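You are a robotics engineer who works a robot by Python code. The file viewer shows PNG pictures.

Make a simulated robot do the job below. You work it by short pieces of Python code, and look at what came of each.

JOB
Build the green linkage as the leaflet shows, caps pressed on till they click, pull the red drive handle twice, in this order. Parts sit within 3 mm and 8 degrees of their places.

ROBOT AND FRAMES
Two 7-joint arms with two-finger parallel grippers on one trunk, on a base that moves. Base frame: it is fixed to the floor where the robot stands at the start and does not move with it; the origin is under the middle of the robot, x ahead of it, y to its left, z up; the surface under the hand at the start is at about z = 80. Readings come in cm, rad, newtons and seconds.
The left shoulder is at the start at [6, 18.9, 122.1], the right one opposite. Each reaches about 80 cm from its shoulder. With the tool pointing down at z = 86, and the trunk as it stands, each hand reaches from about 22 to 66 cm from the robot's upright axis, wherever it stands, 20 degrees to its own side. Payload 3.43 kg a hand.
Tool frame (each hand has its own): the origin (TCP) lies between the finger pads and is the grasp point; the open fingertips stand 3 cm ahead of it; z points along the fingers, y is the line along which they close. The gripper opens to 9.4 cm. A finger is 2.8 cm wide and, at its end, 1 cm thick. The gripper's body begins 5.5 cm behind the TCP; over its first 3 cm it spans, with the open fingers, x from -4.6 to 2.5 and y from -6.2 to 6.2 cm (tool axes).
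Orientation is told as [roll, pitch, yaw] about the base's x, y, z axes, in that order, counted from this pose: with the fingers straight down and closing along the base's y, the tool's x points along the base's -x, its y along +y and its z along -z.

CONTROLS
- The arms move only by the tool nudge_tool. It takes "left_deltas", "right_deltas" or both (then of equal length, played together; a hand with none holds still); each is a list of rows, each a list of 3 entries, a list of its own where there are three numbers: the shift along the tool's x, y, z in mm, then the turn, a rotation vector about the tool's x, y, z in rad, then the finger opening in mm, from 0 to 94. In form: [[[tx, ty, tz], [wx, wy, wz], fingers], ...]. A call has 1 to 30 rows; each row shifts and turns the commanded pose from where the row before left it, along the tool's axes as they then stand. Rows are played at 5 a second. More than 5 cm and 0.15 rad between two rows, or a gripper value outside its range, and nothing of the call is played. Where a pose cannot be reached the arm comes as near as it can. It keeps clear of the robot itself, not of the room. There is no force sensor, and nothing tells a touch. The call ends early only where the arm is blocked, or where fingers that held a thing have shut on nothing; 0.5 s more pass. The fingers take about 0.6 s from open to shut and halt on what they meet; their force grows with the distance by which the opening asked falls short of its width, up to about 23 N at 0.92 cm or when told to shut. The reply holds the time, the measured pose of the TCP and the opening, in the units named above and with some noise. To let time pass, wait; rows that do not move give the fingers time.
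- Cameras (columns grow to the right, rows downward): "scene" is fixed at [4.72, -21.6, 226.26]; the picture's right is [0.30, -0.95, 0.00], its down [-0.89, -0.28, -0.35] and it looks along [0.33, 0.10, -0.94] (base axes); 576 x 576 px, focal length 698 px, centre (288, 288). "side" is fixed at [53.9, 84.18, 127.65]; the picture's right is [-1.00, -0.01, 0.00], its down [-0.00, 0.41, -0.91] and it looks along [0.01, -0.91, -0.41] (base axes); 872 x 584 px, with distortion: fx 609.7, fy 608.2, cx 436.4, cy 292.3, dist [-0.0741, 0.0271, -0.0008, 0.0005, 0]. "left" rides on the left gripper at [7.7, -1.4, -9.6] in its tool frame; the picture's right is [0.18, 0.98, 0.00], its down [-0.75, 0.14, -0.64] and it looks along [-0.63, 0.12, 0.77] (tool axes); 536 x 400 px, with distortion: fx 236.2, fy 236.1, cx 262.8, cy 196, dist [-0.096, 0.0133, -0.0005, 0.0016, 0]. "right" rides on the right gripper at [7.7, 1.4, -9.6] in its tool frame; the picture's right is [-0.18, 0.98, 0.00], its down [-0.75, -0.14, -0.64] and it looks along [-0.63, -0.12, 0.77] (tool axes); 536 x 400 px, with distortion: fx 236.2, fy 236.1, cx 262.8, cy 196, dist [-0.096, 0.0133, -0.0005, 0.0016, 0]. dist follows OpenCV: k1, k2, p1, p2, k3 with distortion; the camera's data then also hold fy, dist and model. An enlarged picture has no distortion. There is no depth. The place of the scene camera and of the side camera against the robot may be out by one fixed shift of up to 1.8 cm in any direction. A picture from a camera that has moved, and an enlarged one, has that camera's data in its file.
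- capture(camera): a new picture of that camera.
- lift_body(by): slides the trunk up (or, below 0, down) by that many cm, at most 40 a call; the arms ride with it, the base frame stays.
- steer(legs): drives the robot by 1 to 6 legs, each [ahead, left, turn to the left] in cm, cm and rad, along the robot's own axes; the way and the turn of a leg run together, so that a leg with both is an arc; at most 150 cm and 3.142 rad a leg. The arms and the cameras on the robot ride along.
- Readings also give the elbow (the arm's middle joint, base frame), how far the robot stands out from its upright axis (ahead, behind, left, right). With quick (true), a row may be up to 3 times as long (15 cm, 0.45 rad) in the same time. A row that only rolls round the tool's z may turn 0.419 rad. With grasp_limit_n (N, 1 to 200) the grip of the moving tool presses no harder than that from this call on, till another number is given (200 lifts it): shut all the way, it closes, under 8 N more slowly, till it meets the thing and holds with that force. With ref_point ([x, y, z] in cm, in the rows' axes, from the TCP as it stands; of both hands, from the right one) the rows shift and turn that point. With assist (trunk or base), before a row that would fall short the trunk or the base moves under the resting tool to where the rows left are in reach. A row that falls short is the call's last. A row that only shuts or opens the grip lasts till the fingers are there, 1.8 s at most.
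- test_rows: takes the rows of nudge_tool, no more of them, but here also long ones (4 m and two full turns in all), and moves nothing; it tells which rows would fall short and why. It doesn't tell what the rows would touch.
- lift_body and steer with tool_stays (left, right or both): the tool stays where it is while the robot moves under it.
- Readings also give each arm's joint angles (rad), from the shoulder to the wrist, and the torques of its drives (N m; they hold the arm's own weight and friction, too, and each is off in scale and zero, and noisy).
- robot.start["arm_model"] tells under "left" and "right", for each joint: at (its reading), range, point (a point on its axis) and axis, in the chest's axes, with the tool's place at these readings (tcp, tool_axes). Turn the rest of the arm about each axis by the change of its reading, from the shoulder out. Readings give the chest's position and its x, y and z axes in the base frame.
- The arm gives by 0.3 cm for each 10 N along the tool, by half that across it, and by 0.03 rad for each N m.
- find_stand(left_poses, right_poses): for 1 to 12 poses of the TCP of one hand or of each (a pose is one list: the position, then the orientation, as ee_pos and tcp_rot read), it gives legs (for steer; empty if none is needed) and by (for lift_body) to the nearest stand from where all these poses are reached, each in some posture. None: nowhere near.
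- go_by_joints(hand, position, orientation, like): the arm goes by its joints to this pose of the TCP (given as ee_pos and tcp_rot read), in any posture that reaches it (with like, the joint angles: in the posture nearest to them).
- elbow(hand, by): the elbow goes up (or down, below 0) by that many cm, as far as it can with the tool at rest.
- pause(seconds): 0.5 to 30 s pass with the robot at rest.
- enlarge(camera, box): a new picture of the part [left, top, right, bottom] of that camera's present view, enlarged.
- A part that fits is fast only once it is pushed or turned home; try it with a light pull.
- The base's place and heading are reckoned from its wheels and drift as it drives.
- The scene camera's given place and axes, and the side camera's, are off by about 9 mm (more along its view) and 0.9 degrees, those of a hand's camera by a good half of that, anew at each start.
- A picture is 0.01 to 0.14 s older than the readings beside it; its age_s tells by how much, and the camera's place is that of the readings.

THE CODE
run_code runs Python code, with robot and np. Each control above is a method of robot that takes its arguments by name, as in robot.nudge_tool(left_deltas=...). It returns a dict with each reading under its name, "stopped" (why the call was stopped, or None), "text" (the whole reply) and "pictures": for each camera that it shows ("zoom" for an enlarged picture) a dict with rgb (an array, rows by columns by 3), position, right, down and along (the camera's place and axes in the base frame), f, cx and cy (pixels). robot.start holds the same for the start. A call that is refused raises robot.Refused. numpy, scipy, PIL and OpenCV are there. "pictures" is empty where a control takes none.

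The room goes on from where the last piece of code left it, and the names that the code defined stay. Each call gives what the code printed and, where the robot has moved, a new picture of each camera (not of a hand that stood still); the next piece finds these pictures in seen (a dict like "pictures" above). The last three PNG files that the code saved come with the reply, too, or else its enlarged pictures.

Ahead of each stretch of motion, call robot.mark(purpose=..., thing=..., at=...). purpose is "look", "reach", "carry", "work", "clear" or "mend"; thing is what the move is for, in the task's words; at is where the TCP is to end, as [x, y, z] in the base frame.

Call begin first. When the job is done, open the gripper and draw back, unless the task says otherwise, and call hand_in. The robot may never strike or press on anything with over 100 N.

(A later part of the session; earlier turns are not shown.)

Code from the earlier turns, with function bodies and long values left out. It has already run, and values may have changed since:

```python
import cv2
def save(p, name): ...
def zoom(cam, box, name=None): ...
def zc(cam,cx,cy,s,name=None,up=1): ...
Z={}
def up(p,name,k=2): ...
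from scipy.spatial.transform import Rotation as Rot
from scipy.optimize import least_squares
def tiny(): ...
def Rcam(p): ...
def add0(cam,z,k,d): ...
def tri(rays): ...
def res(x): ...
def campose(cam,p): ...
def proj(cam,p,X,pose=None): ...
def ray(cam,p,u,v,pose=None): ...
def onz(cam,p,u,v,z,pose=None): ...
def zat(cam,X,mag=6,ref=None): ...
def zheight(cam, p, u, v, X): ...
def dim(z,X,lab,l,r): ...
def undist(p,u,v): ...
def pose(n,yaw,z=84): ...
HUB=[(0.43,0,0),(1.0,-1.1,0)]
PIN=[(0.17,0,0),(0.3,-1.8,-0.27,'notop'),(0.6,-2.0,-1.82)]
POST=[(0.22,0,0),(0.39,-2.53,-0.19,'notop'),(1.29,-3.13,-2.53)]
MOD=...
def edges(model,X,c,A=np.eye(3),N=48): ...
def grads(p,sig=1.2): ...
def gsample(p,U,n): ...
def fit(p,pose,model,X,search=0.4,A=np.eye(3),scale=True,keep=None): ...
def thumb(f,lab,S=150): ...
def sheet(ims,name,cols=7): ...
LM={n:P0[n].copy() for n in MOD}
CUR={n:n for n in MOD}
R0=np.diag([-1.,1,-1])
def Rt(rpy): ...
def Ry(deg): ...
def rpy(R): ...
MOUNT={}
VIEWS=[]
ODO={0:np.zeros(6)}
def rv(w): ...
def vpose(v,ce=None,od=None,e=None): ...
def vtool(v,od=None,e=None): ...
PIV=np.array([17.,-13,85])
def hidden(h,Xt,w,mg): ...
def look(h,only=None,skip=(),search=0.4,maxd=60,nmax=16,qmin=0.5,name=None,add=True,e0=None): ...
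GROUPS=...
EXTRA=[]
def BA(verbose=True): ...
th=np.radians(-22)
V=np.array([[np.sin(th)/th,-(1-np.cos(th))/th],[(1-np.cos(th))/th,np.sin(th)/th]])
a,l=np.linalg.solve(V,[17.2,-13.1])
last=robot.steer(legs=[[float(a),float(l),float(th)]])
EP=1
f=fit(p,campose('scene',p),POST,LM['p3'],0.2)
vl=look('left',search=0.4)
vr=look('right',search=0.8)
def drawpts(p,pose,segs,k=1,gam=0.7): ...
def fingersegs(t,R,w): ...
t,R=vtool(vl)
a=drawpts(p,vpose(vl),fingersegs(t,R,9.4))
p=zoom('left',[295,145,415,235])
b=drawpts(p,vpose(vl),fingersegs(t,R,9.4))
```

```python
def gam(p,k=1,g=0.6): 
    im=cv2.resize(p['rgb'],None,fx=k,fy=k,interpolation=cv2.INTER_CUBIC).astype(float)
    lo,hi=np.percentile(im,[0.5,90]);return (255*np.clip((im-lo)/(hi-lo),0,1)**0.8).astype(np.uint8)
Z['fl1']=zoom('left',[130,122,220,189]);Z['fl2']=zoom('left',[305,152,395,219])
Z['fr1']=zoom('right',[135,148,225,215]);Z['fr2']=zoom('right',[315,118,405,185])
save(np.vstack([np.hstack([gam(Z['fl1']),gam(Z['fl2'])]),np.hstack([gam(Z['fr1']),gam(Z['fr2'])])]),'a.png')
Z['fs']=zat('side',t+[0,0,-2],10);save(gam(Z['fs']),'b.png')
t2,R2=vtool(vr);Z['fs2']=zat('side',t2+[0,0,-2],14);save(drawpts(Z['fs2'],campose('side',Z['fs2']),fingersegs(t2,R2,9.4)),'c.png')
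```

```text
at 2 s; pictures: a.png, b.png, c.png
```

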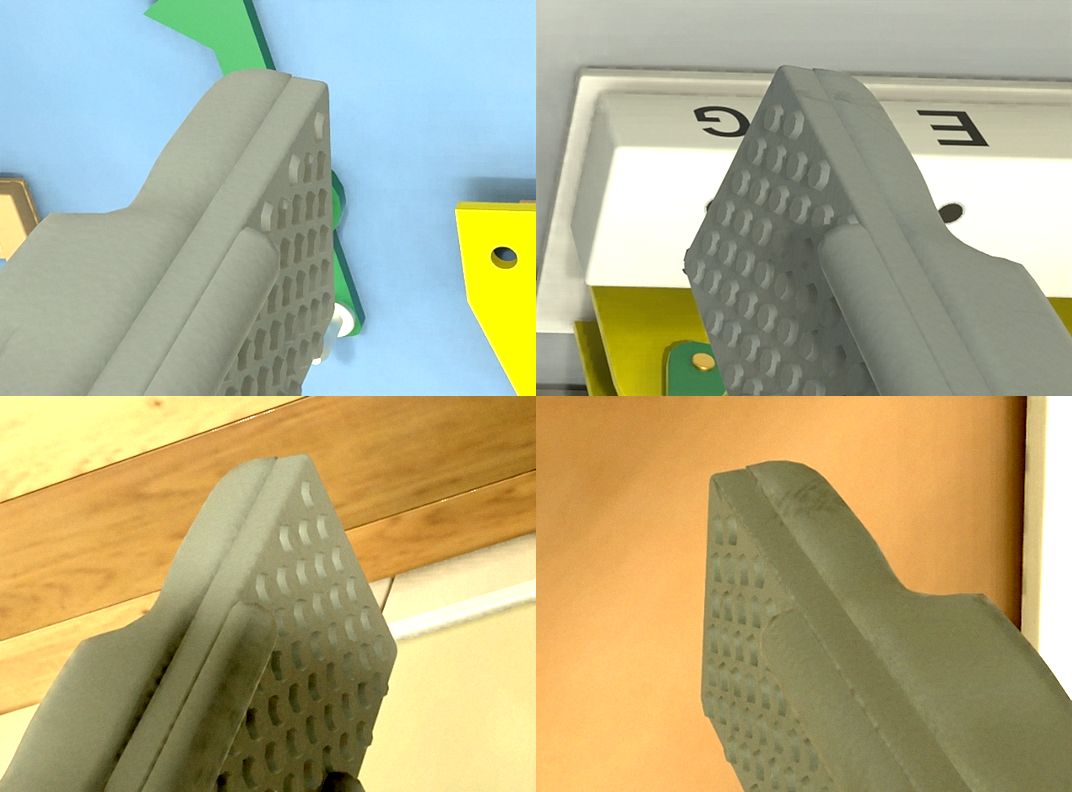

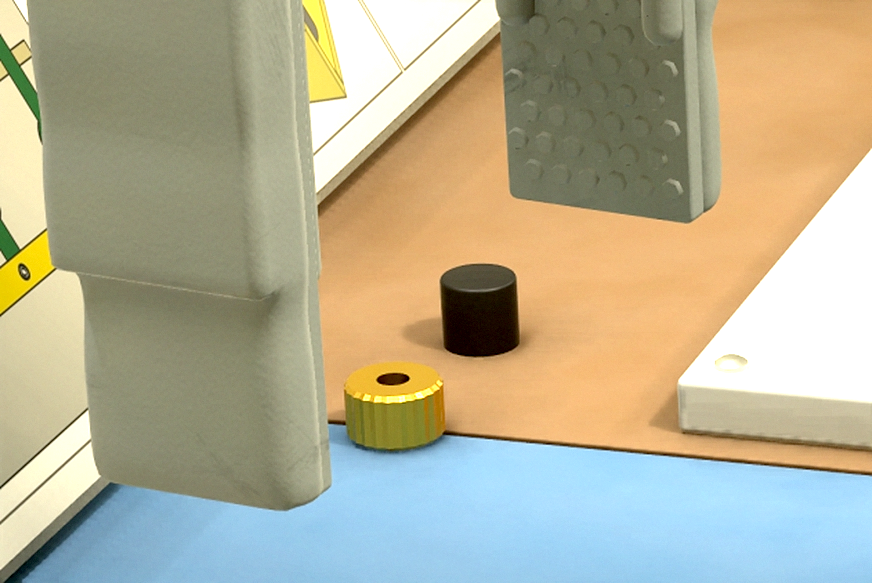

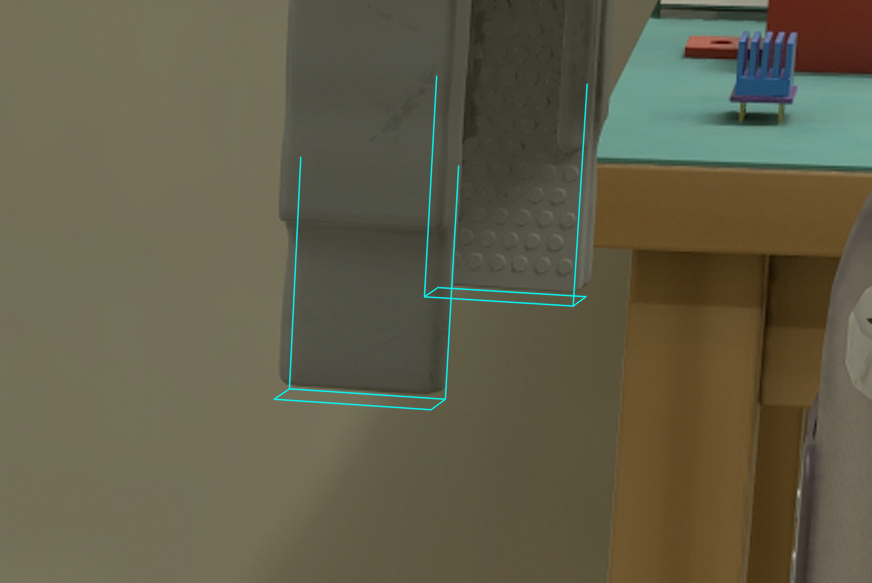

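```python
FO=[('left','fl1',1,-1,(328,82)),('left','fl1',-1,-1,(334,325)),('left','fl2',1,1,(244,63)),('left','fl2',-1,1,(150,255)),
    ('right','fr1',1,-1,(307,58)),('right','fr1',-1,-1,(398,252)),('right','fr2',1,1,(174,79)),('right','fr2',-1,1,(166,312))]
FS=[('left','fs',1,-1,(692,224)),('left','fs',-1,-1,(511,196)),('left','fs',1,1,(331,487)),('right','fs2',1,-1,(578,292))]
VV=dict(left=vl,right=vr)
def resf(x):
    r=[]
    for L,side in ((FO,0),(FS,1)):
        for h,z,sx,sy,uv in L:
            t,R=vtool(VV[h]);o=x[2:5] if h=='left' else x[5:8]
            X=t+R@(o+[sx*x[0],sy*x[1],3])
            r+=list(proj(0,Z[z],X,campose('side',Z[z]) if side else vpose(VV[h]))-uv)
    return np.array(r)
s=least_squares(resf,[1.4,4.7,0,0,0,0,0,0]);print(s.x,s.fun.round(1))
```

```text
[ 1.386  4.782 -0.096  0.125 -0.473  0.047  0.049 -0.25 ] [  0.3   0.1   1.  -11.6   1.5   0.2  -3.1   8.8  -0.4  -0.3   0.1   4.8   0.6  -0.5  -0.7  -4.2  -1.1  -1.3  -2.8  -0.2   0.8  -0.6  -1.7   0.1]
at 2 s; pictures: none, as the robot has not moved
```

```python
FC={}
for h,o in (('left',s.x[2:5]),('right',s.x[5:8])):
    t,R=vtool(VV[h]);c,Rc=vpose(VV[h]);FC[h]=Rc.T@(t+R@(o+[0,0,3])-c)
def fcon(ce):
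    r=[]
    for h in FC:
        m,Rm=MOUNT[h];r+=list((m+Rm@ce[h][:3]+Rm@rv(ce[h][3:])@FC[h]-[0,0,3])/0.03)
    return np.array(r)
EXTRA[:]=[fcon]
_fit=fit
def fit(p,pose,model,X,*a,**k):
    f=_fit(p,pose,model,X,*a,**k);uv=proj(0,p,np.array(X,float),pose)+f['d']*f['ppc']
    f['uv']=uv;f['xy']=(uv-[p['cx'],p['cy']])/p['f'];return f
VIEWS.pop();VIEWS.pop()
vl=look('left',search=0.25,e0=vl['e']);vr=look('right',search=0.25,e0=vr['e'])
for cam,i in (('side',0),('scene',1)):
    for n in ('p1','p2','p3','hp','Sp','Mp'):
        p=zat(cam,LM[n],6);f=fit(p,campose(cam,p),MOD[n],LM[n],0.15);VIEWS[i]['obs'][n]=(f['xy'],0.012)
BA()
for n in LM: print(n,LM[n].round(2),end='; ')
from scipy.spatial.transform import Slerp
from scipy.ndimage import gaussian_filter1d
CMD={}
for h,v in (('left',vl),('right',vr)):
    t0,_=vtool(v,np.zeros(6),np.zeros(6))
    CMD[h]=[(np.array(last[h+'_ee_pos'])+t0)/2,Rt([0,0.001,last[h+'_tcp_rot'][2]]),94.]
def w2o(t,R):
    od=ODO[EP];Ro=rv(od[3:]);return Ro.T@(np.array(t,float)-PIV-od[:3])+PIV,Ro.T@R
def o2w(t,R):
    od=ODO[EP];Ro=rv(od[3:]);return Ro@(np.array(t,float)-PIV)+PIV+od[:3],Ro@R
def path(h,pts,R1=None,w=None,turn=None,vmax=4.0,blend=2.0,rwin=(0,1),wwin=(0,1),nmin=1):
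    # poses (commanded frame) along a rounded, eased path; turn = signed yaw change in rad where the long way round is meant
    t0,Ra,w0=CMD[h];R1=Ra if R1 is None else R1;w=w0 if w is None else w
    P=np.array([t0]+list(pts),float);L=np.r_[0,np.cumsum(np.linalg.norm(np.diff(P,axis=0),axis=1)+1e-9)]
    u=np.linspace(0,1,400);Q=np.c_[[np.interp(u*L[-1],L,P[:,i]) for i in range(3)]].T
    if len(pts)>1 and blend>0:
        ext=np.vstack([2*Q[0]-Q[:0:-1],Q,2*Q[-1]-Q[-2::-1]]);Q=gaussian_filter1d(ext,blend/L[-1]*400,axis=0)[399:799]
    a0=rpy(Ra);a1=rpy(R1);dy=(a1[2]-a0[2]+np.pi)%(2*np.pi)-np.pi
    if turn is not None: dy+=2*np.pi*round((turn-dy)/(2*np.pi))
    a1[2]=a0[2]+dy;fr=np.clip((u-rwin[0])/(rwin[1]-rwin[0]),0,1)
    cost=np.r_[0,np.cumsum(np.maximum(np.linalg.norm(np.diff(Q,axis=0),axis=1)/vmax,np.diff(fr)*np.linalg.norm(a1-a0)/0.145)+1e-9)]
    n=max(nmin,int(np.ceil(cost[-1]+(1.9 if cost[-1]>1.5 else 0))))
    wt=np.ones(n)
    if n>=4: wt[0]=.45;wt[1]=.8;wt[-2]=.6;wt[-1]=.25
    uu=np.interp(np.cumsum(wt)/wt.sum()*cost[-1],cost,u);out=[]
    for x in uu:
        out.append((np.array([np.interp(x,u,Q[:,i]) for i in range(3)]),Rt(a0+(a1-a0)*np.interp(x,u,fr)),w0+(w-w0)*float(np.clip((x-wwin[0])/(wwin[1]-wwin[0]),0,1))))
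    return out
def torows(h,poses):
    t,R,_=CMD[h];rows=[]
    for t1,R1,w in poses:
        rows.append([[float(a) for a in R.T@(t1-t)*10],[float(a) for a in Rot.from_matrix(R.T@R1).as_rotvec()],float(w)]);t,R=t1,R1
    return rows
LOG=[]
def show(h):
    t,R,w=CMD[h];print(h,'t=%.1f'%last['time_s'],'cmd',t.round(2),rpy(R),'read-cmd',(np.array(last[h+'_ee_pos'])-t).round(2),Rot.from_matrix(Rt(last[h+'_tcp_rot'])@R.T).as_rotvec(),'w',last[h+'_gripper_width'],'tq',last[h+'_joint torques'],'chest z',last['chest position'][2],'stopped',last['stopped'])
def play(plans,**kw):
    global last
    n=max(len(p) for p in plans.values());plans={h:p+[p[-1]]*(n-len(p)) for h,p in plans.items()}
    for i in range(0,n,30):
        last=robot.nudge_tool(**{h+'_deltas':torows(h,p[i:i+30]) for h,p in plans.items()},**kw)
        for h,p in plans.items():
            CMD[h]=list(p[i:i+30][-1]);show(h);LOG.append((h,list(CMD[h]),{k:v for k,v in last.items() if k!='pictures'}))
        if last['stopped']: print(last['text']);raise RuntimeError('stopped')
def test(h,poses): print(len(poses),robot.test_rows(**{h+'_deltas':torows(h,poses[::-2][::-1] if len(poses)>30 else poses)})['text'])
def heading(a,b): d=b-a;return np.degrees(np.arctan2(d[1],d[0]))
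yS=heading(LM['Sh'],LM['Sp']);print(yS,'plate',heading(LM['p3'],LM['p1'])-90,heading(LM['hp'],LM['piv']),heading(LM['ht'],LM['piv']))
tg,Rg=w2o(LM['Sh']+[0,0,3+2.5],Ry(yS))
pl=path('left',[tg+[0,0,5],tg],Rg,42);test('left',pl);tiny()
```

```text
rms 0.57 outl []
left [-0.141 -0.411  0.403] [-0.425  2.318 -5.143] +- [0.039 0.043 0.029]
right [-0.179 -0.045  0.104] [1.486 0.47  0.649] +- [0.038 0.041 0.029]
odo [-0.02   0.124  0.002] [ 0.969 -0.171 -2.383]
Sh [70.53  0.06 81.63]; Mh [ 59.27 -12.75  81.64]; Lh [60.65 25.15 81.63]; Sp [74.1  -0.35 82.53]; Mp [59.96 -9.22 82.54]; Lp [61.44 21.64 82.53]; hp [ 47.99 -25.3   84.34]; p1 [ 49.64 -33.9   84.32]; p2 [ 47.79 -41.69  84.32]; p3 [ 45.95 -49.47  84.32]; bc1 [71.92 35.53 81.5 ]; bc2 [53.61 17.29 81.51]; bc3 [ 69.15 -31.05  81.5 ]; rc1 [ 51.37 -14.75  81.5 ]; rc2 [ 37.54 -59.91  81.51]; ht [ 43.69 -24.28  86.79]; piv [ 51.49 -26.11  83.32]; pr [ 54.7  -30.92  85.7 ]; py [ 55.35 -38.58  85.69]; pb [ 56.   -46.25  85.7 ]; sp1 [65.31 12.7  81.89]; sp2 [64.04  7.36 81.89]; nut1 [76.24 16.4  81.24]; nut2 [ 70.32 -26.17  81.24]; y1 [77.15  6.3  81.34]; y2 [73.75  9.27 81.34]; y3 [72.78  5.18 81.34]; b1 [50.67  8.89 80.84]; b2 [48.84  1.09 80.84]; b3 [47.01 -6.69 80.84]; b4 [ 45.18 -14.48  80.84]; -6.463994206120387 plate -13.325052397430227 -12.932365278680773 -13.169385358286448
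8 every row is in reach
at 2 s; pictures: scene, side, left_lm.png, right_lm.png, t.png
```

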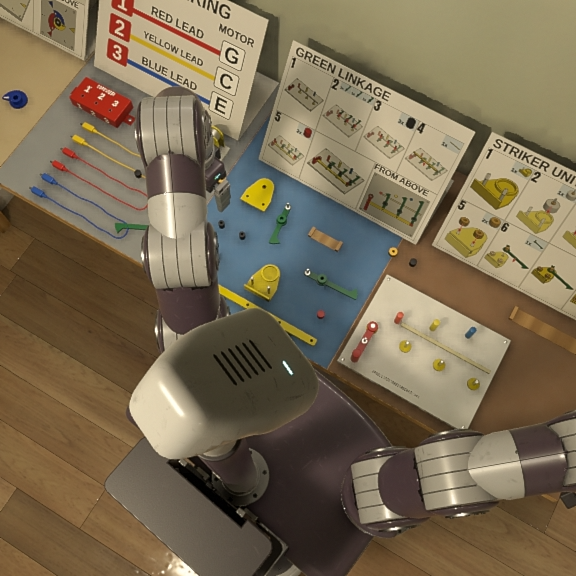

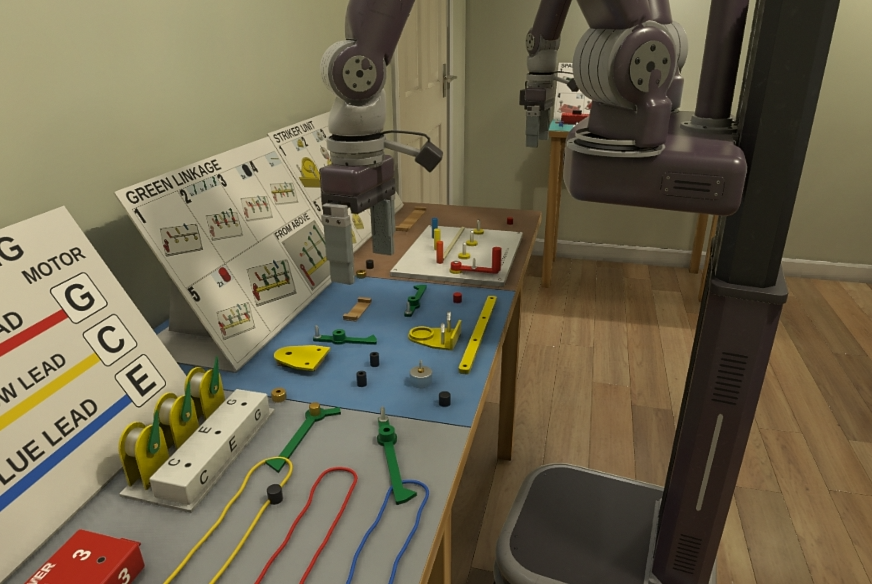

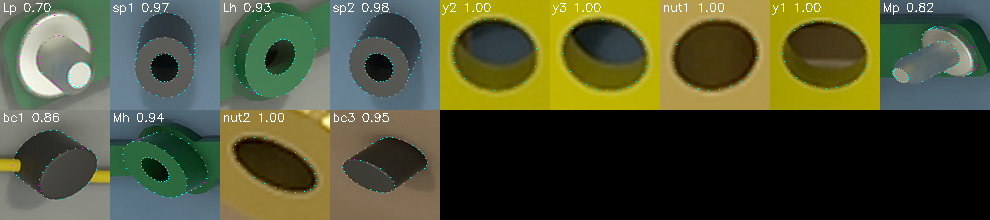

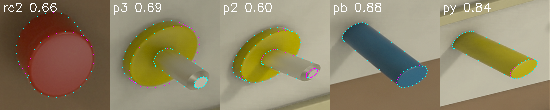

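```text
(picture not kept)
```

```python
def mark(purpose,thing,at): robot.mark(purpose=purpose,thing=thing,at=[round(float(a),2) for a in at])
def pnp(v):
    X=np.array([LM[n] for n in v['obs']]);xy=np.array([o[0] for o in v['obs'].values()])
    def r(e):
        c,R=vpose(v,e=e);q=(X-c)@R;a=((q[:,:2]-xy*q[:,2:])/0.012/np.sqrt(1+(xy**2).sum(1)*.5)[:,None]).ravel()
        return np.r_[a,e[:3]/0.08,e[3:]/0.002]
    s=least_squares(r,v['e'],loss='soft_l1',f_scale=1.5,x_scale=[.1]*3+[.002]*3);v['e']=s.x
    v['sd']=np.sqrt(np.diag(np.linalg.inv(s.jac.T@s.jac)));v['res']=s.fun[:-6].reshape(-1,2);return v
def where(v):
    h=v['cam'];t,R=vtool(v);tc,Rc=o2w(*CMD[h][:2])
    print('seen tool',t,rpy(R),'seen-cmd',t-tc,Rot.from_matrix(R@Rc.T).as_rotvec(),'n',len(v['obs']));return t,R
mark("reach","short green lever",LM['Sh']+[0,0,2.15])
play({'left':pl})
v=look('left',search=0.4,maxd=40);BA();t,R=where(v)
print('hub in tool',R.T@(LM['Sh']-t),'pin',R.T@(LM['Sp']-t))
```

```text
left t=5.2 cmd [70.51  0.06 87.11] [-0.001  0.    -0.11 ] read-cmd [-0.13  0.16  0.02] [0.001 0.004 0.003] w 4.13 tq [0.53, -14.32, -8.01, -2.38, 0.01, -0.26, -0.01] chest z 122.11 stopped None
rms 0.56 outl []
left [-0.138 -0.394  0.405] [ 0.473  2.061 -4.819] +- [0.037 0.041 0.029]
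right [-0.182 -0.045  0.106] [1.62  0.514 0.35 ] +- [0.038 0.04  0.029]
odo [0.002 0.141 0.004] [ 1.002 -0.436 -2.446]
seen tool [70.387  0.224 87.118] [ 0.001  0.003 -0.107] seen-cmd [-0.16   0.153 -0.031] [0.001 0.003 0.005] n 4
hub in tool [-0.15  -0.154  5.495] pin [-3.745 -0.171  4.583]
at 5 s; pictures: scene, left, side, left_lm.png
```

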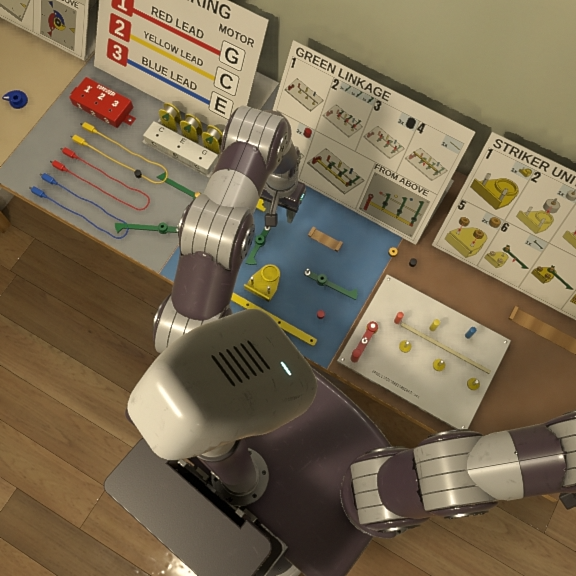

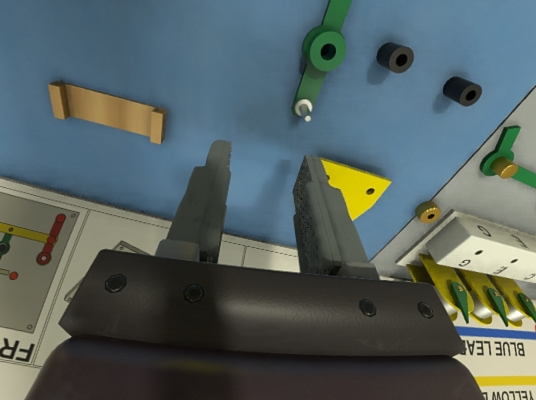

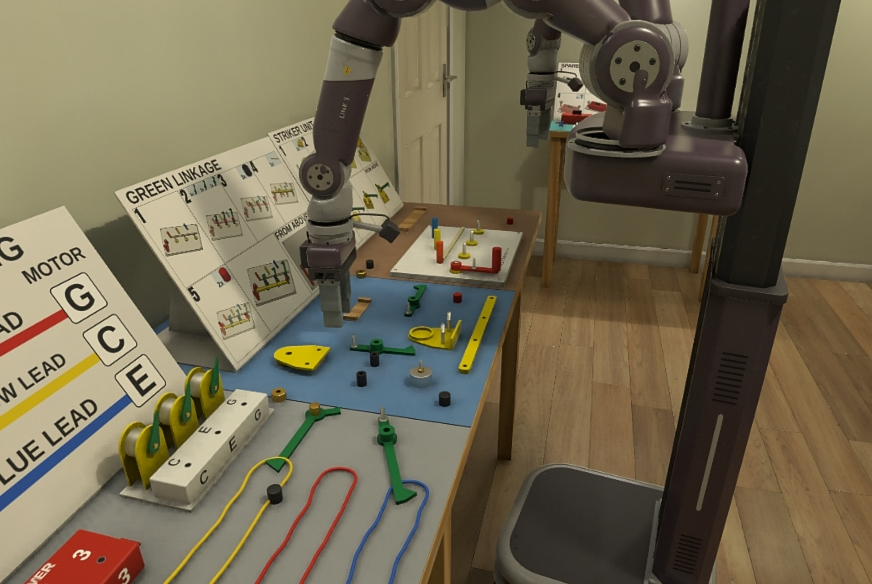

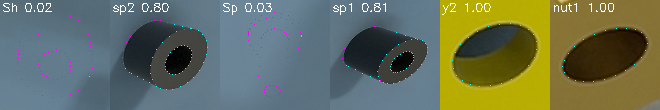

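```python
def fullray(v,u,w_): 
    ref=v['ref'];return ray(0,ref,*undist(ref,u,w_),vpose(v))
def hit(r,z): return r[0]+r[1]*(z-r[0][2])/r[1][2]
def newlm(n,X,grp=None):
    i=n+'#%d'%len(LM);LM[i]=np.array(X,float);CUR[n]=i
    if grp:
        for g in GROUPS:
            if grp in g: g.append(i)
    return i
def at(n): return LM[CUR[n]]
def fixedobs(names,search=0.3,qmin=0.6,store=True,name='fx.png'):
    ims=[]
    for cam,i in (('side',0),('scene',1)):
        for n in names:
            p=zat(cam,at(n),6);f=fit(p,campose(cam,p),MOD[n],at(n),search);ims.append(thumb(f,n,110))
            if store and f['q']>qmin: VIEWS[i]['obs'][CUR[n]]=(f['xy'],0.012)
            if not store: print(cam,n,'q %.2f'%f['q'],f['d'].round(2),end='; ')
    sheet(ims,name,9)
newlm('Sh',hit(fullray(v,328,51),81.63),'Sh');newlm('Sp',hit(fullray(v,308,119),82.53),'Sp');print(at('Sh'),at('Sp'))
VIEWS.pop();v=look('left',search=0.3,maxd=40,e0=v['e']);fixedobs(['Sh','Sp']);BA();t,R=where(v)
print(at('Sh'),at('Sp'),heading(at('Sh'),at('Sp')))
fixedobs(['Mh','Lh','bc1','bc2','bc3','rc1','rc2','b4','sp2'],store=False,name='fy.png')
```

```text
[64.099  3.193 81.63 ] [67.718  2.635 82.53 ]
rms 0.55 outl []
left [-0.139 -0.399  0.404] [ 0.163  2.14  -4.684] +- [0.037 0.04  0.029]
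right [-0.181 -0.045  0.105] [1.616 0.477 0.359] +- [0.038 0.04  0.029]
odo [0.002 0.138 0.004] [ 1.003 -0.417 -2.486]
seen tool [70.387  0.214 87.115] [ 0.001  0.003 -0.108] seen-cmd [-0.161  0.149 -0.034] [0.002 0.003 0.005] n 6
[64.149  3.209 81.626] [67.694  2.611 82.521] -9.582499404269363
side Mh q 0.75 [ 0. -0.]; side Lh q 0.91 [ 0. -0.]; side bc1 q 0.79 [0.01 0.  ]; side bc2 q 0.93 [ 0.01 -0.01]; side bc3 q 0.95 [ 0.01 -0.01]; side rc1 q 0.91 [-0.   -0.01]; side rc2 q 0.97 [-0.   -0.03]; side b4 q 1.00 [0.01 0.  ]; side sp2 q 0.92 [ 0.   -0.01]; scene Mh q 0.88 [ 0. -0.]; scene Lh q 0.92 [ 0.   -0.01]; scene bc1 q 0.86 [ 0.   -0.01]; scene bc2 q 0.13 [0.2  0.29]; scene bc3 q 0.91 [ 0.01 -0.  ]; scene rc1 q 0.79 [ 0.01 -0.01]; scene rc2 q 0.23 [-0.06 -0.12]; scene b4 q 1.00 [-0.   -0.01]; scene sp2 q 0.21 [-0.31  0.31];
at 5 s; pictures: left_lm.png, fx.png, fy.png
```

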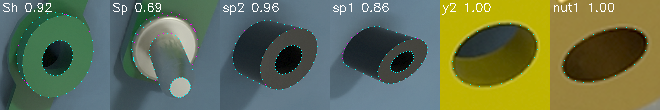

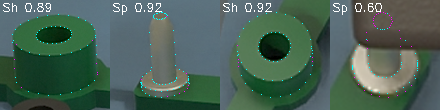

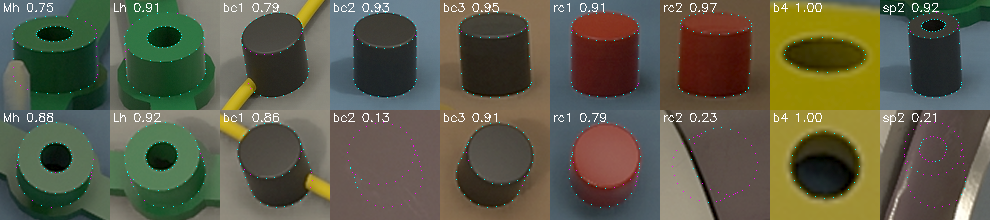

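```python
yS=heading(at('Sh'),at('Sp'))
OFF=np.array([-0.16,0.15,-0.03]);ROFF=np.array([0.002,0.003,0.004])
tg,Rg=w2o(at('Sh')+[0,0,3+0.9]-OFF,rv(-ROFF)@Ry(yS))
mark("reach","short green lever",at('Sh')+[0,0,2.15])
play({'left':path('left',[tg+[0,0,1.4],tg],Rg,32,vmax=3,blend=0.8)})
v=look('left',search=0.4,maxd=40);pnp(v);t,R=where(v)
print('hub in tool',R.T@(at('Sh')-t),'pin',R.T@(at('Sp')-t),v['sd'],v['res'].round(1).tolist())
```

```text
left t=6.5 cmd [64.27  3.04 85.52] [-0.003 -0.003 -0.169] read-cmd [-0.18  0.29  0.05] [0.004 0.002 0.006] w 3.32 tq [0.12, -13.17, -7.2, -1.44, -0.06, -0.26, 0.01] chest z 122.12 stopped None
seen tool [64.093  3.244 85.603] [ 0.001 -0.001 -0.165] seen-cmd [-0.216  0.184  0.046] [0.003 0.002 0.006] n 7
hub in tool [-0.058 -0.03   3.976] pin [-3.654 -0.036  3.085] [0.008 0.009 0.009 0.001 0.001 0.001] [[0.1, -0.0], [0.4, 0.5], [-0.4, -0.4], [-0.1, 0.1], [-0.2, -0.1], [0.1, 0.2], [0.1, -0.3]]
at 7 s; pictures: scene, left, side, left_lm.png
```

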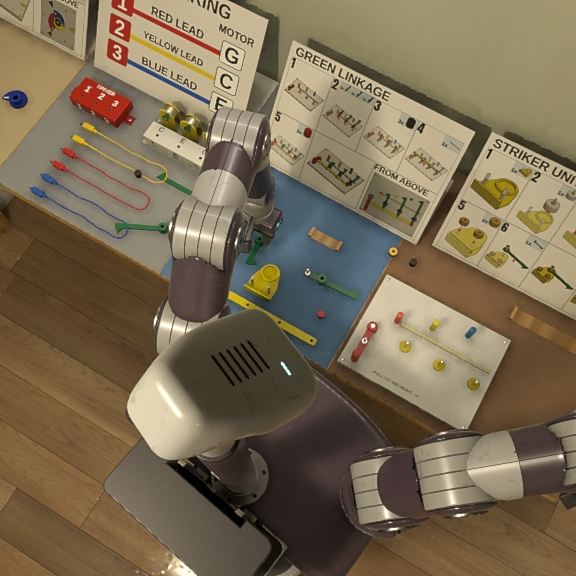

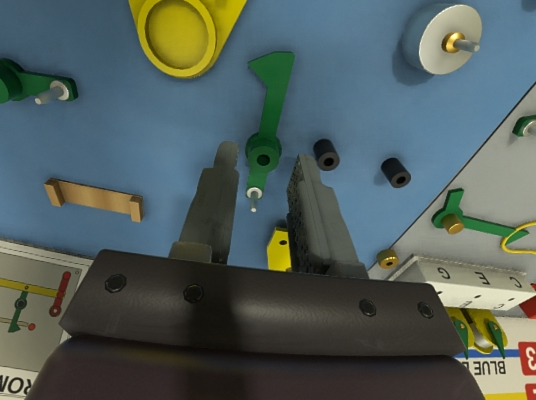

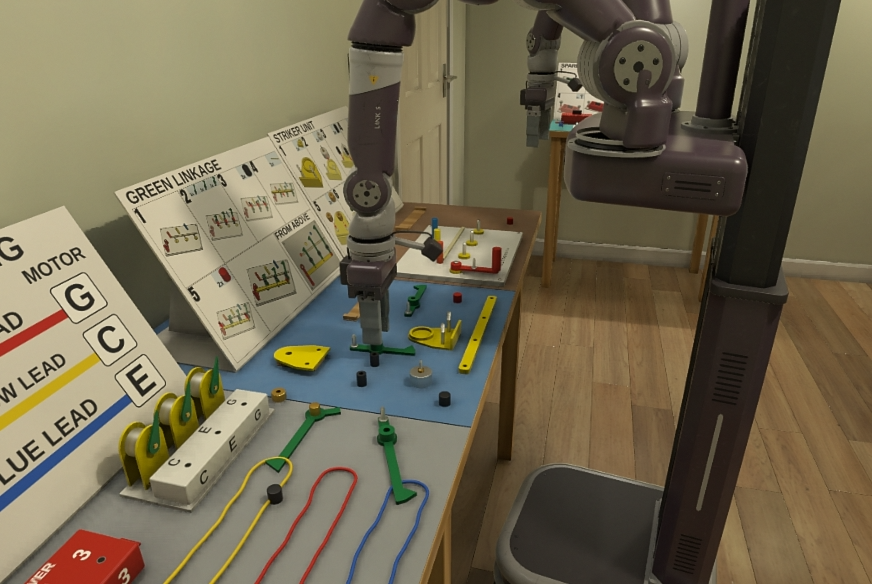

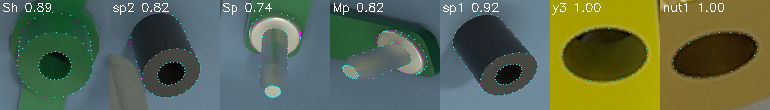

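```python
def rel(h,dw,dR=None,w=None,vmax=1.2,nmin=1):
    # shift by dw and turn by dR (map axes) from the commanded pose
    Ro=rv(ODO[EP][3:]);t,R,_=CMD[h]
    return path(h,[t+Ro.T@np.array(dw,float)],R if dR is None else Ro.T@dR@Ro@R,w,vmax=vmax,nmin=nmin)
def grip(pl,w): return pl+[(pl[-1][0],pl[-1][1],w)]
def hold(h,w): return [(CMD[h][0],CMD[h][1],w)]
def held(v,model,Xt,search=0.3,A=None,keep=None,mag=6):
    # place of a held feature in the tool frame, its tool z taken as known
    h=v['cam'];pose=vpose(v);t,R=vtool(v);X=t+R@Xt;A=R@R0 if A is None else A
    u=proj(0,v['ref'],X+A[:,2]*min(m[1] for m in model)/2,pose);ww,hh=536/mag,400/mag
    l=np.clip(u[0]-ww/2,0,536-ww);tp=np.clip(u[1]-hh/2,0,400-hh)
    p=zoom(h,[round(l),round(tp),round(l+ww),round(tp+hh)]);Xt=np.array(Xt,float)
    for it in range(2):
        f=fit(p,pose,model,t+R@Xt,search if it==0 else 0.06,A=A,keep=keep);c,d=ray(0,p,*f['uv'],pose);c=R.T@(c-t);d=R.T@d
        Xt=c+d*(Xt[2]-c[2])/d[2]
    return Xt,f
play({'left':grip(rel('left',at('Sh')+[0,0,2.1]-t,vmax=0.9),0)})
v=look('left',skip=['Sh','Sp'],search=0.3,maxd=40);pnp(v);t,R=where(v)
Ht,f1=held(v,HUB,R.T@(at('Sh')-t));Pt,f2=held(v,PIN,R.T@(at('Sp')-t))
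print(Ht,Pt,f1['s'],f2['s'],'was',R.T@(at('Sh')-t),R.T@(at('Sp')-t));sheet([thumb(f1,'hub',300),thumb(f2,'pin',300)],'a.png')
```

```text
left t=8.3 cmd [64.32  3.   83.64] [-0.003 -0.003 -0.169] read-cmd [-0.21  0.22  0.22] [ 0.003  0.004 -0.004] w 1.9 tq [0.44, -13.01, -7.05, -1.47, 0.05, -0.18, -0.05] chest z 122.11 stopped None
seen tool [64.148  3.235 83.841] [ 0.002 -0.    -0.175] seen-cmd [-0.217  0.21   0.161] [ 0.003  0.003 -0.004] n 3
[-0.051  0.011  2.215] [-3.675  0.028  1.321] 0.0021992656070380233 0.003507887094524275 was [-0.005 -0.028  2.215] [-3.601  0.     1.321]
at 8 s; pictures: scene, left, side, left_lm.png, a.png
```

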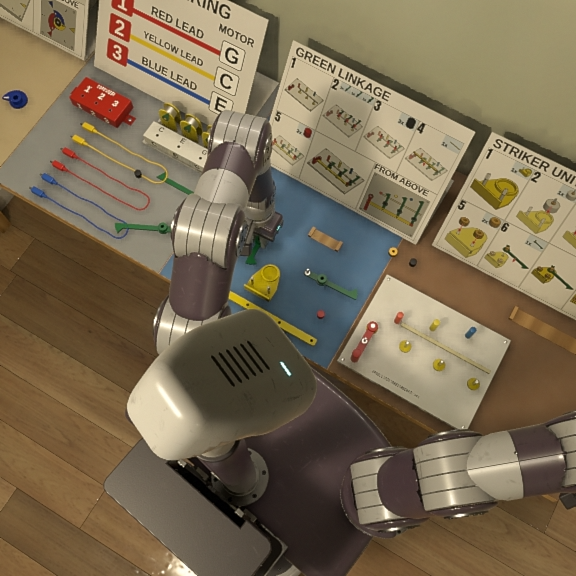

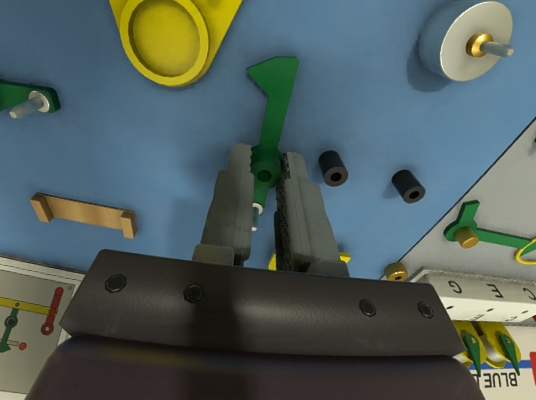

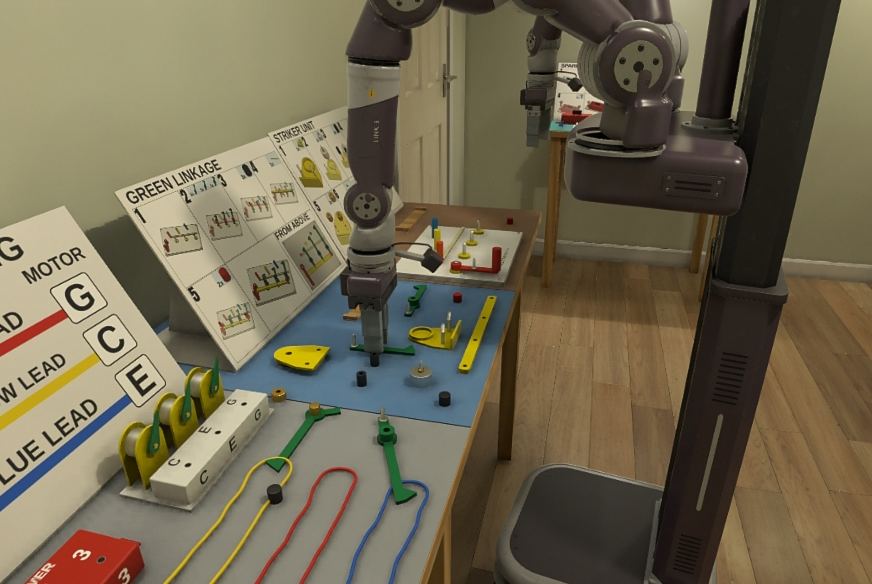

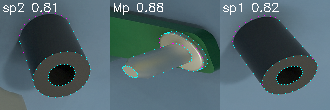

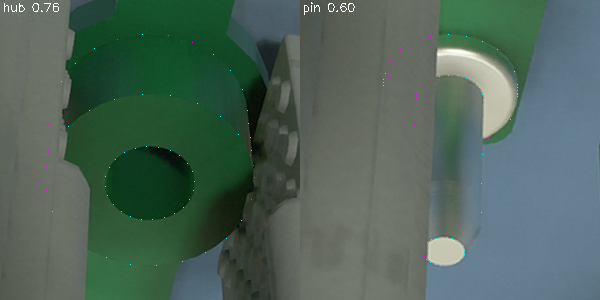

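```python
del CUR['Sh'],CUR['Sp']
YP=heading(LM['p3'],LM['p1'])-90
Rw=Ry(YP+180);tw=LM['p1']+[0,0,0.8+1.63]-Rw@Ht
tg,Rg=w2o(tw-[-0.2,0.2,0.1],rv([-.003,-.003,0])@Rw)
t0=CMD['left'][0]
pl=path('left',[np.r_[t0[:2],93.5],np.r_[tg[:2],94],tg],Rg,0,turn=-3.2,rwin=(0.08,0.9),blend=2.5)
print(len(pl))
mark("carry","short green lever",tw-[0,0,3.3])
play({'left':pl})
v=look('left',search=0.4,maxd=40);BA();t,R=where(v)
Ht,f1=held(v,HUB,Ht);Pt,f2=held(v,PIN,Pt)
print(Ht,Pt,f1['s'],f2['s']);print('hub bottom - post',t+R@(Ht+[0,0,1.63])-LM['p1'],'lever yaw err',heading(R@Pt,R@Ht)-YP)
save(zat('side',LM['p1'],7),'a.png')
```

```text
27
left t=14.1 cmd [ 49.94 -34.15  88.86] [0.003 0.003 2.912] read-cmd [-0.12 -0.04  0.02] [0.001 0.    0.   ] w 1.9 tq [0.16, -14.25, -8.03, -2.6, 0.02, -0.32, -0.06] chest z 122.07 stopped None
rms 0.6 outl [(0, 'p1', 3.9), (0, 'p3', 3.9)]
left [-0.147 -0.415  0.387] [-0.398  2.475 -4.313] +- [0.029 0.033 0.027]
right [-0.176 -0.046  0.109] [ 2.175 -0.184  0.48 ] +- [0.037 0.04  0.029]
odo [0.053 0.14  0.013] [ 0.414 -0.023 -2.924]
seen tool [ 49.76  -34.073  88.877] [0.002 0.003 2.909] seen-cmd [-0.167  0.039  0.015] [0.001 0.001 0.   ] n 9
[-0.038  0.006  2.215] [-3.661  0.022  1.321] 0.00169853565912965 0.009172582113482335
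hub bottom - post [ 0.103 -0.157  0.747] lever yaw err 0.214353135745732
at 14 s; pictures: scene, left, side, left_lm.png, a.png
```

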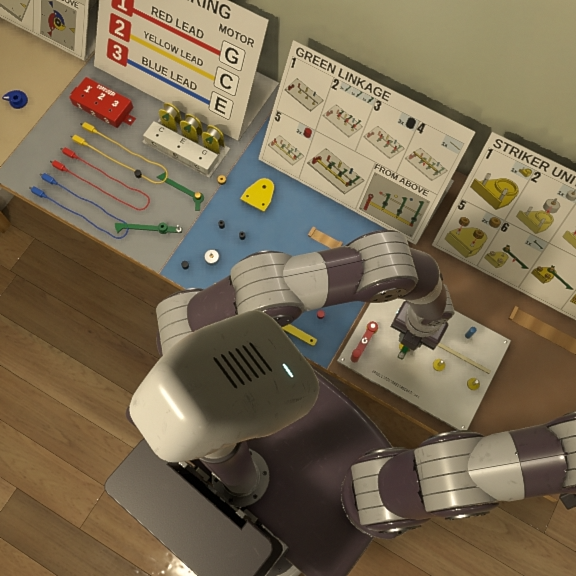

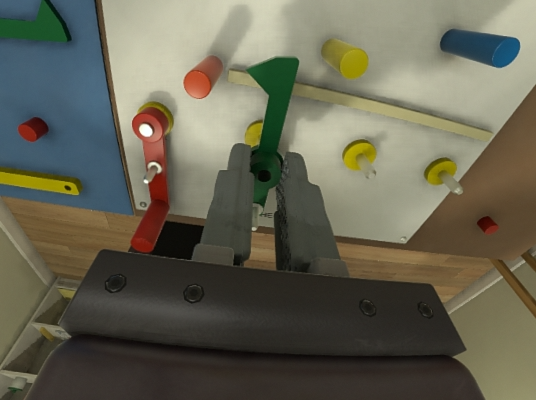

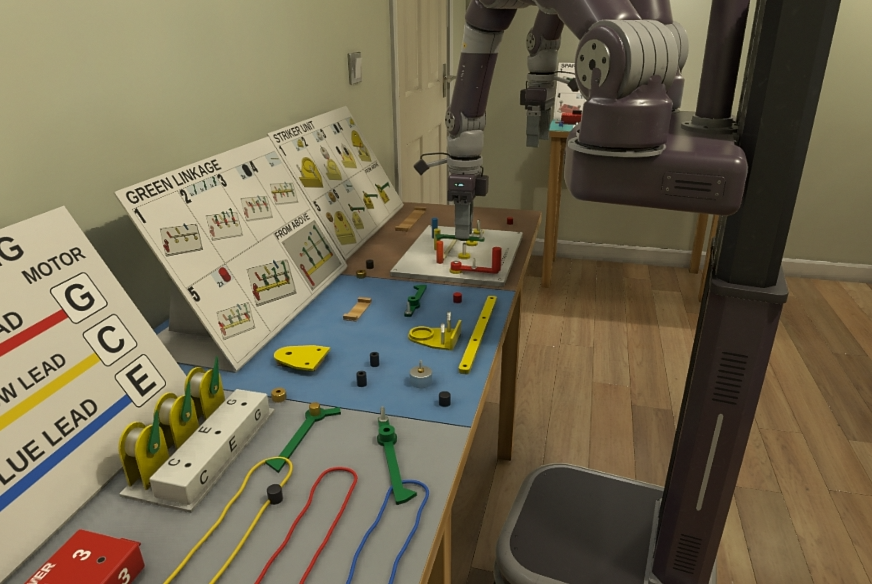

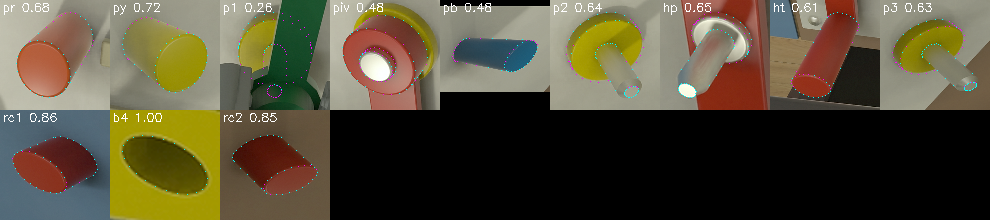

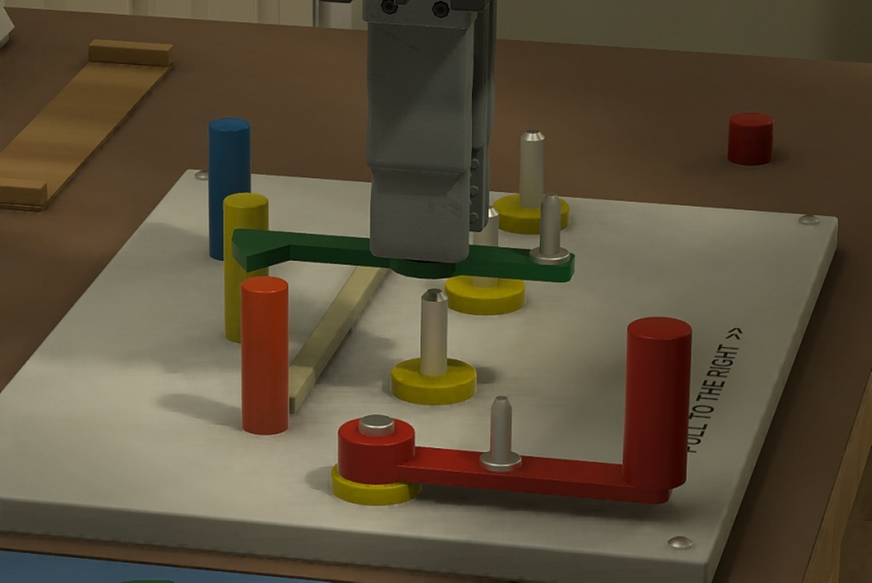

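```python
def overlay(cam,model,X,lab,pose=None,p=None,S=300):
    p=zat(cam,X,6) if p is None else p;pose=campose(cam,p) if pose is None else pose
    f=fit(p,pose,model,X,0.15);print(lab,'shift',f['d'],'s %.3f q %.2f'%(f['s'],f['q']))
    f['V']=proj(0,p,edges(model,X,pose[0])[0],pose);return thumb(f,lab,S)
sheet([overlay('side',POST,LM['p1'],'p1'),overlay('side',POST,LM['p3'],'p3'),overlay('side',PIN,t+R@Pt,'pin')],'a.png')
A_=Rot.from_euler('z',YP,degrees=True).as_matrix()
for n in ('p1','p2','p3','piv','hp','ht','pr','py','pb'): print(n,A_.T@(LM[n]-LM['p2']))
```

```text
p1 shift [ 0.013 -0.013] s 0.029 q 0.57
p3 shift [0.013 0.03 ] s -0.010 q 0.63
pin shift [ 0.098 -0.03 ] s -0.021 q 0.40
p1 [0.007 8.003 0.003]
p2 [0. 0. 0.]
p3 [-0.003 -7.995  0.01 ]
piv [ 0.017 16.016 -1.025]
hp [-3.575 15.996  0.003]
ht [-7.989 16.006  2.449]
pr [ 4.252 12.07   1.356]
py [6.65  4.766 1.354]
pb [ 9.038 -2.551  1.358]
at 14 s; pictures: a.png
```

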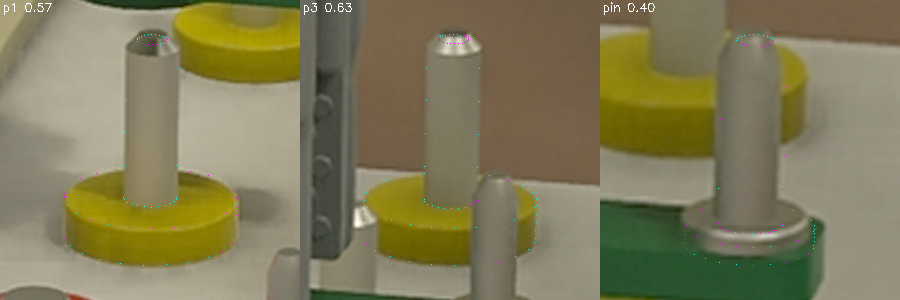

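```python
POST[:]=[(0.22,0.05,0.05),(0.39,-2.49,-0.14,'notop'),(1.29,-3.08,-2.49)]
err=t+R@(Ht+[0,0,1.63])-LM['p1']
play({'left':rel('left',[-err[0]-0.02,-err[1],0.2-err[2]],vmax=0.4)})
v=look('left',search=0.3,maxd=25,skip=['p1']);pnp(v);t,R=where(v)
print('hub bottom - post',t+R@(Ht+[0,0,1.63])-LM['p1'],'lever yaw err',heading(R@Pt,R@Ht)-YP);tiny()
```

```text
left t=14.8 cmd [ 49.81 -34.    88.31] [0.003 0.003 2.912] read-cmd [-0.22  0.14  0.11] [0.001 0.    0.   ] w 1.9 tq [0.44, -13.91, -8.58, -2.68, 0.04, -0.29, -0.02] chest z 122.06 stopped None
seen tool [ 49.577 -33.857  88.354] [0.001 0.004 2.91 ] seen-cmd [-0.227  0.098  0.039] [ 0.001 -0.001  0.001] n 8
hub bottom - post [-0.076  0.06   0.224] lever yaw err 0.25189288221124784
at 15 s; pictures: scene, left, side, left_lm.png, t.png
```

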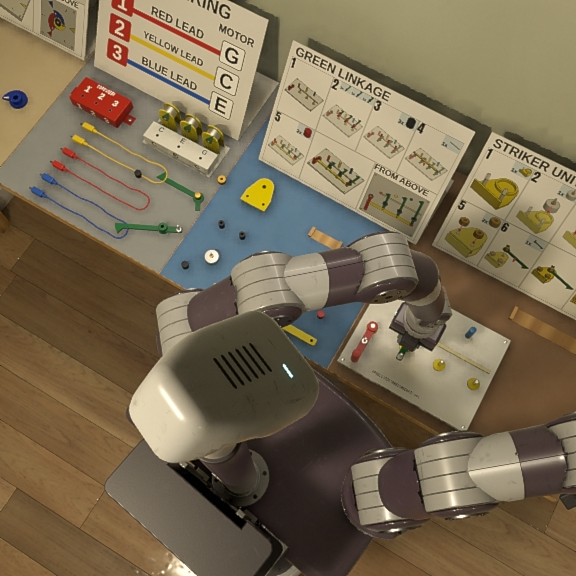

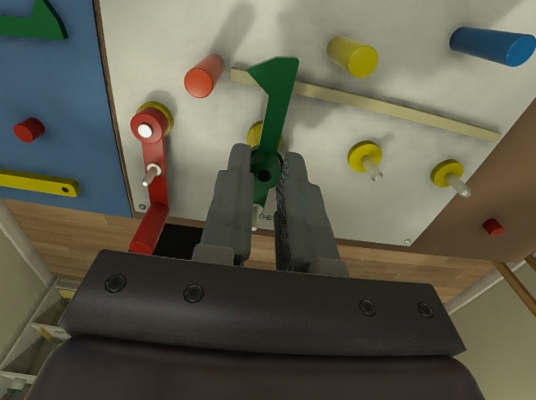

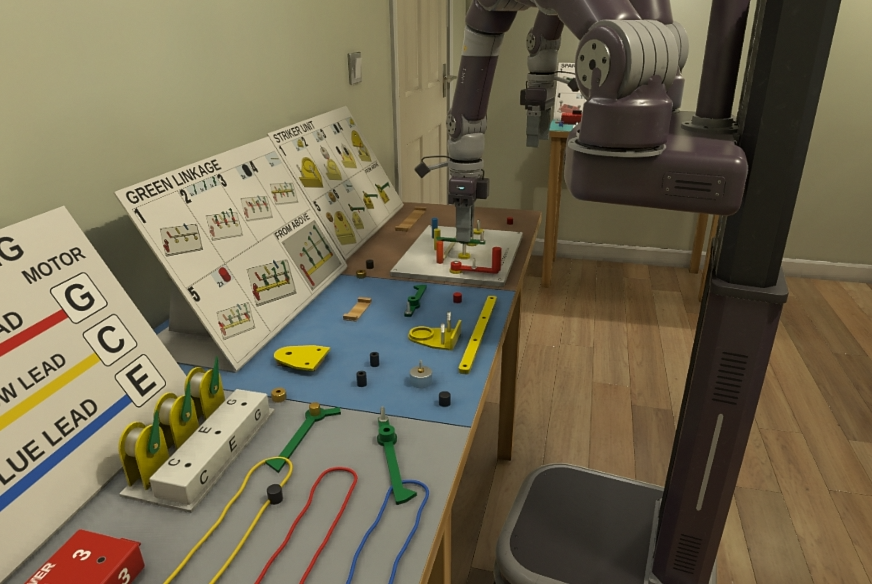

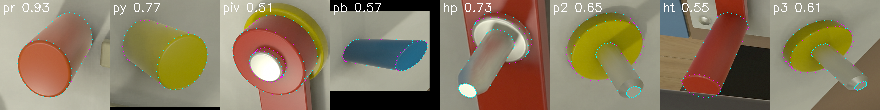

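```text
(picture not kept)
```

```python
def steps(h,dxy,dzs,w=None,dR=None):
    Ro=rv(ODO[EP][3:]);t,R,w0=CMD[h];R=R if dR is None else Ro.T@dR@Ro@R
    return [(t+Ro.T@np.array([dxy[0],dxy[1],dz]),R,w0 if w is None else w) for dz in dzs]
play({'left':steps('left',[0.04,-0.045],[-0.15,-0.4,-0.7,-1.2,-1.8,-2.3,-2.6,-2.78])})
v=look('left',search=0.4,maxd=25,skip=['p1']);pnp(v);t,R=where(v)
Ht2,f1=held(v,HUB,Ht);Pt2,f2=held(v,PIN,Pt);print(Ht2,Pt2)
print('hub bottom - post',t+R@(Ht2+[0,0,1.63])-LM['p1'],'lever yaw err',heading(R@Pt2,R@Ht2)-YP)
sheet([thumb(f1,'hub',300),thumb(f2,'pin',300)],'b.png');save(zat('side',LM['p1'],9),'a.png')
```

```text
left t=16.7 cmd [ 49.85 -34.04  85.53] [0.003 0.003 2.912] read-cmd [-0.25  0.16  0.22] [0.001 0.    0.   ] w 1.9 tq [0.8, -14.11, -8.03, -2.52, -0.01, -0.31, -0.01] chest z 122.06 stopped None
seen tool [ 49.628 -33.903  85.63 ] [0.001 0.004 2.91 ] seen-cmd [-0.216  0.097  0.095] [ 0.001 -0.001  0.001] n 6
[-0.036  0.008  2.215] [-3.654  0.02   1.321]
hub bottom - post [-0.023  0.012 -2.499] lever yaw err 0.21509692897058663
at 17 s; pictures: scene, left, side, left_lm.png, b.png, a.png
```

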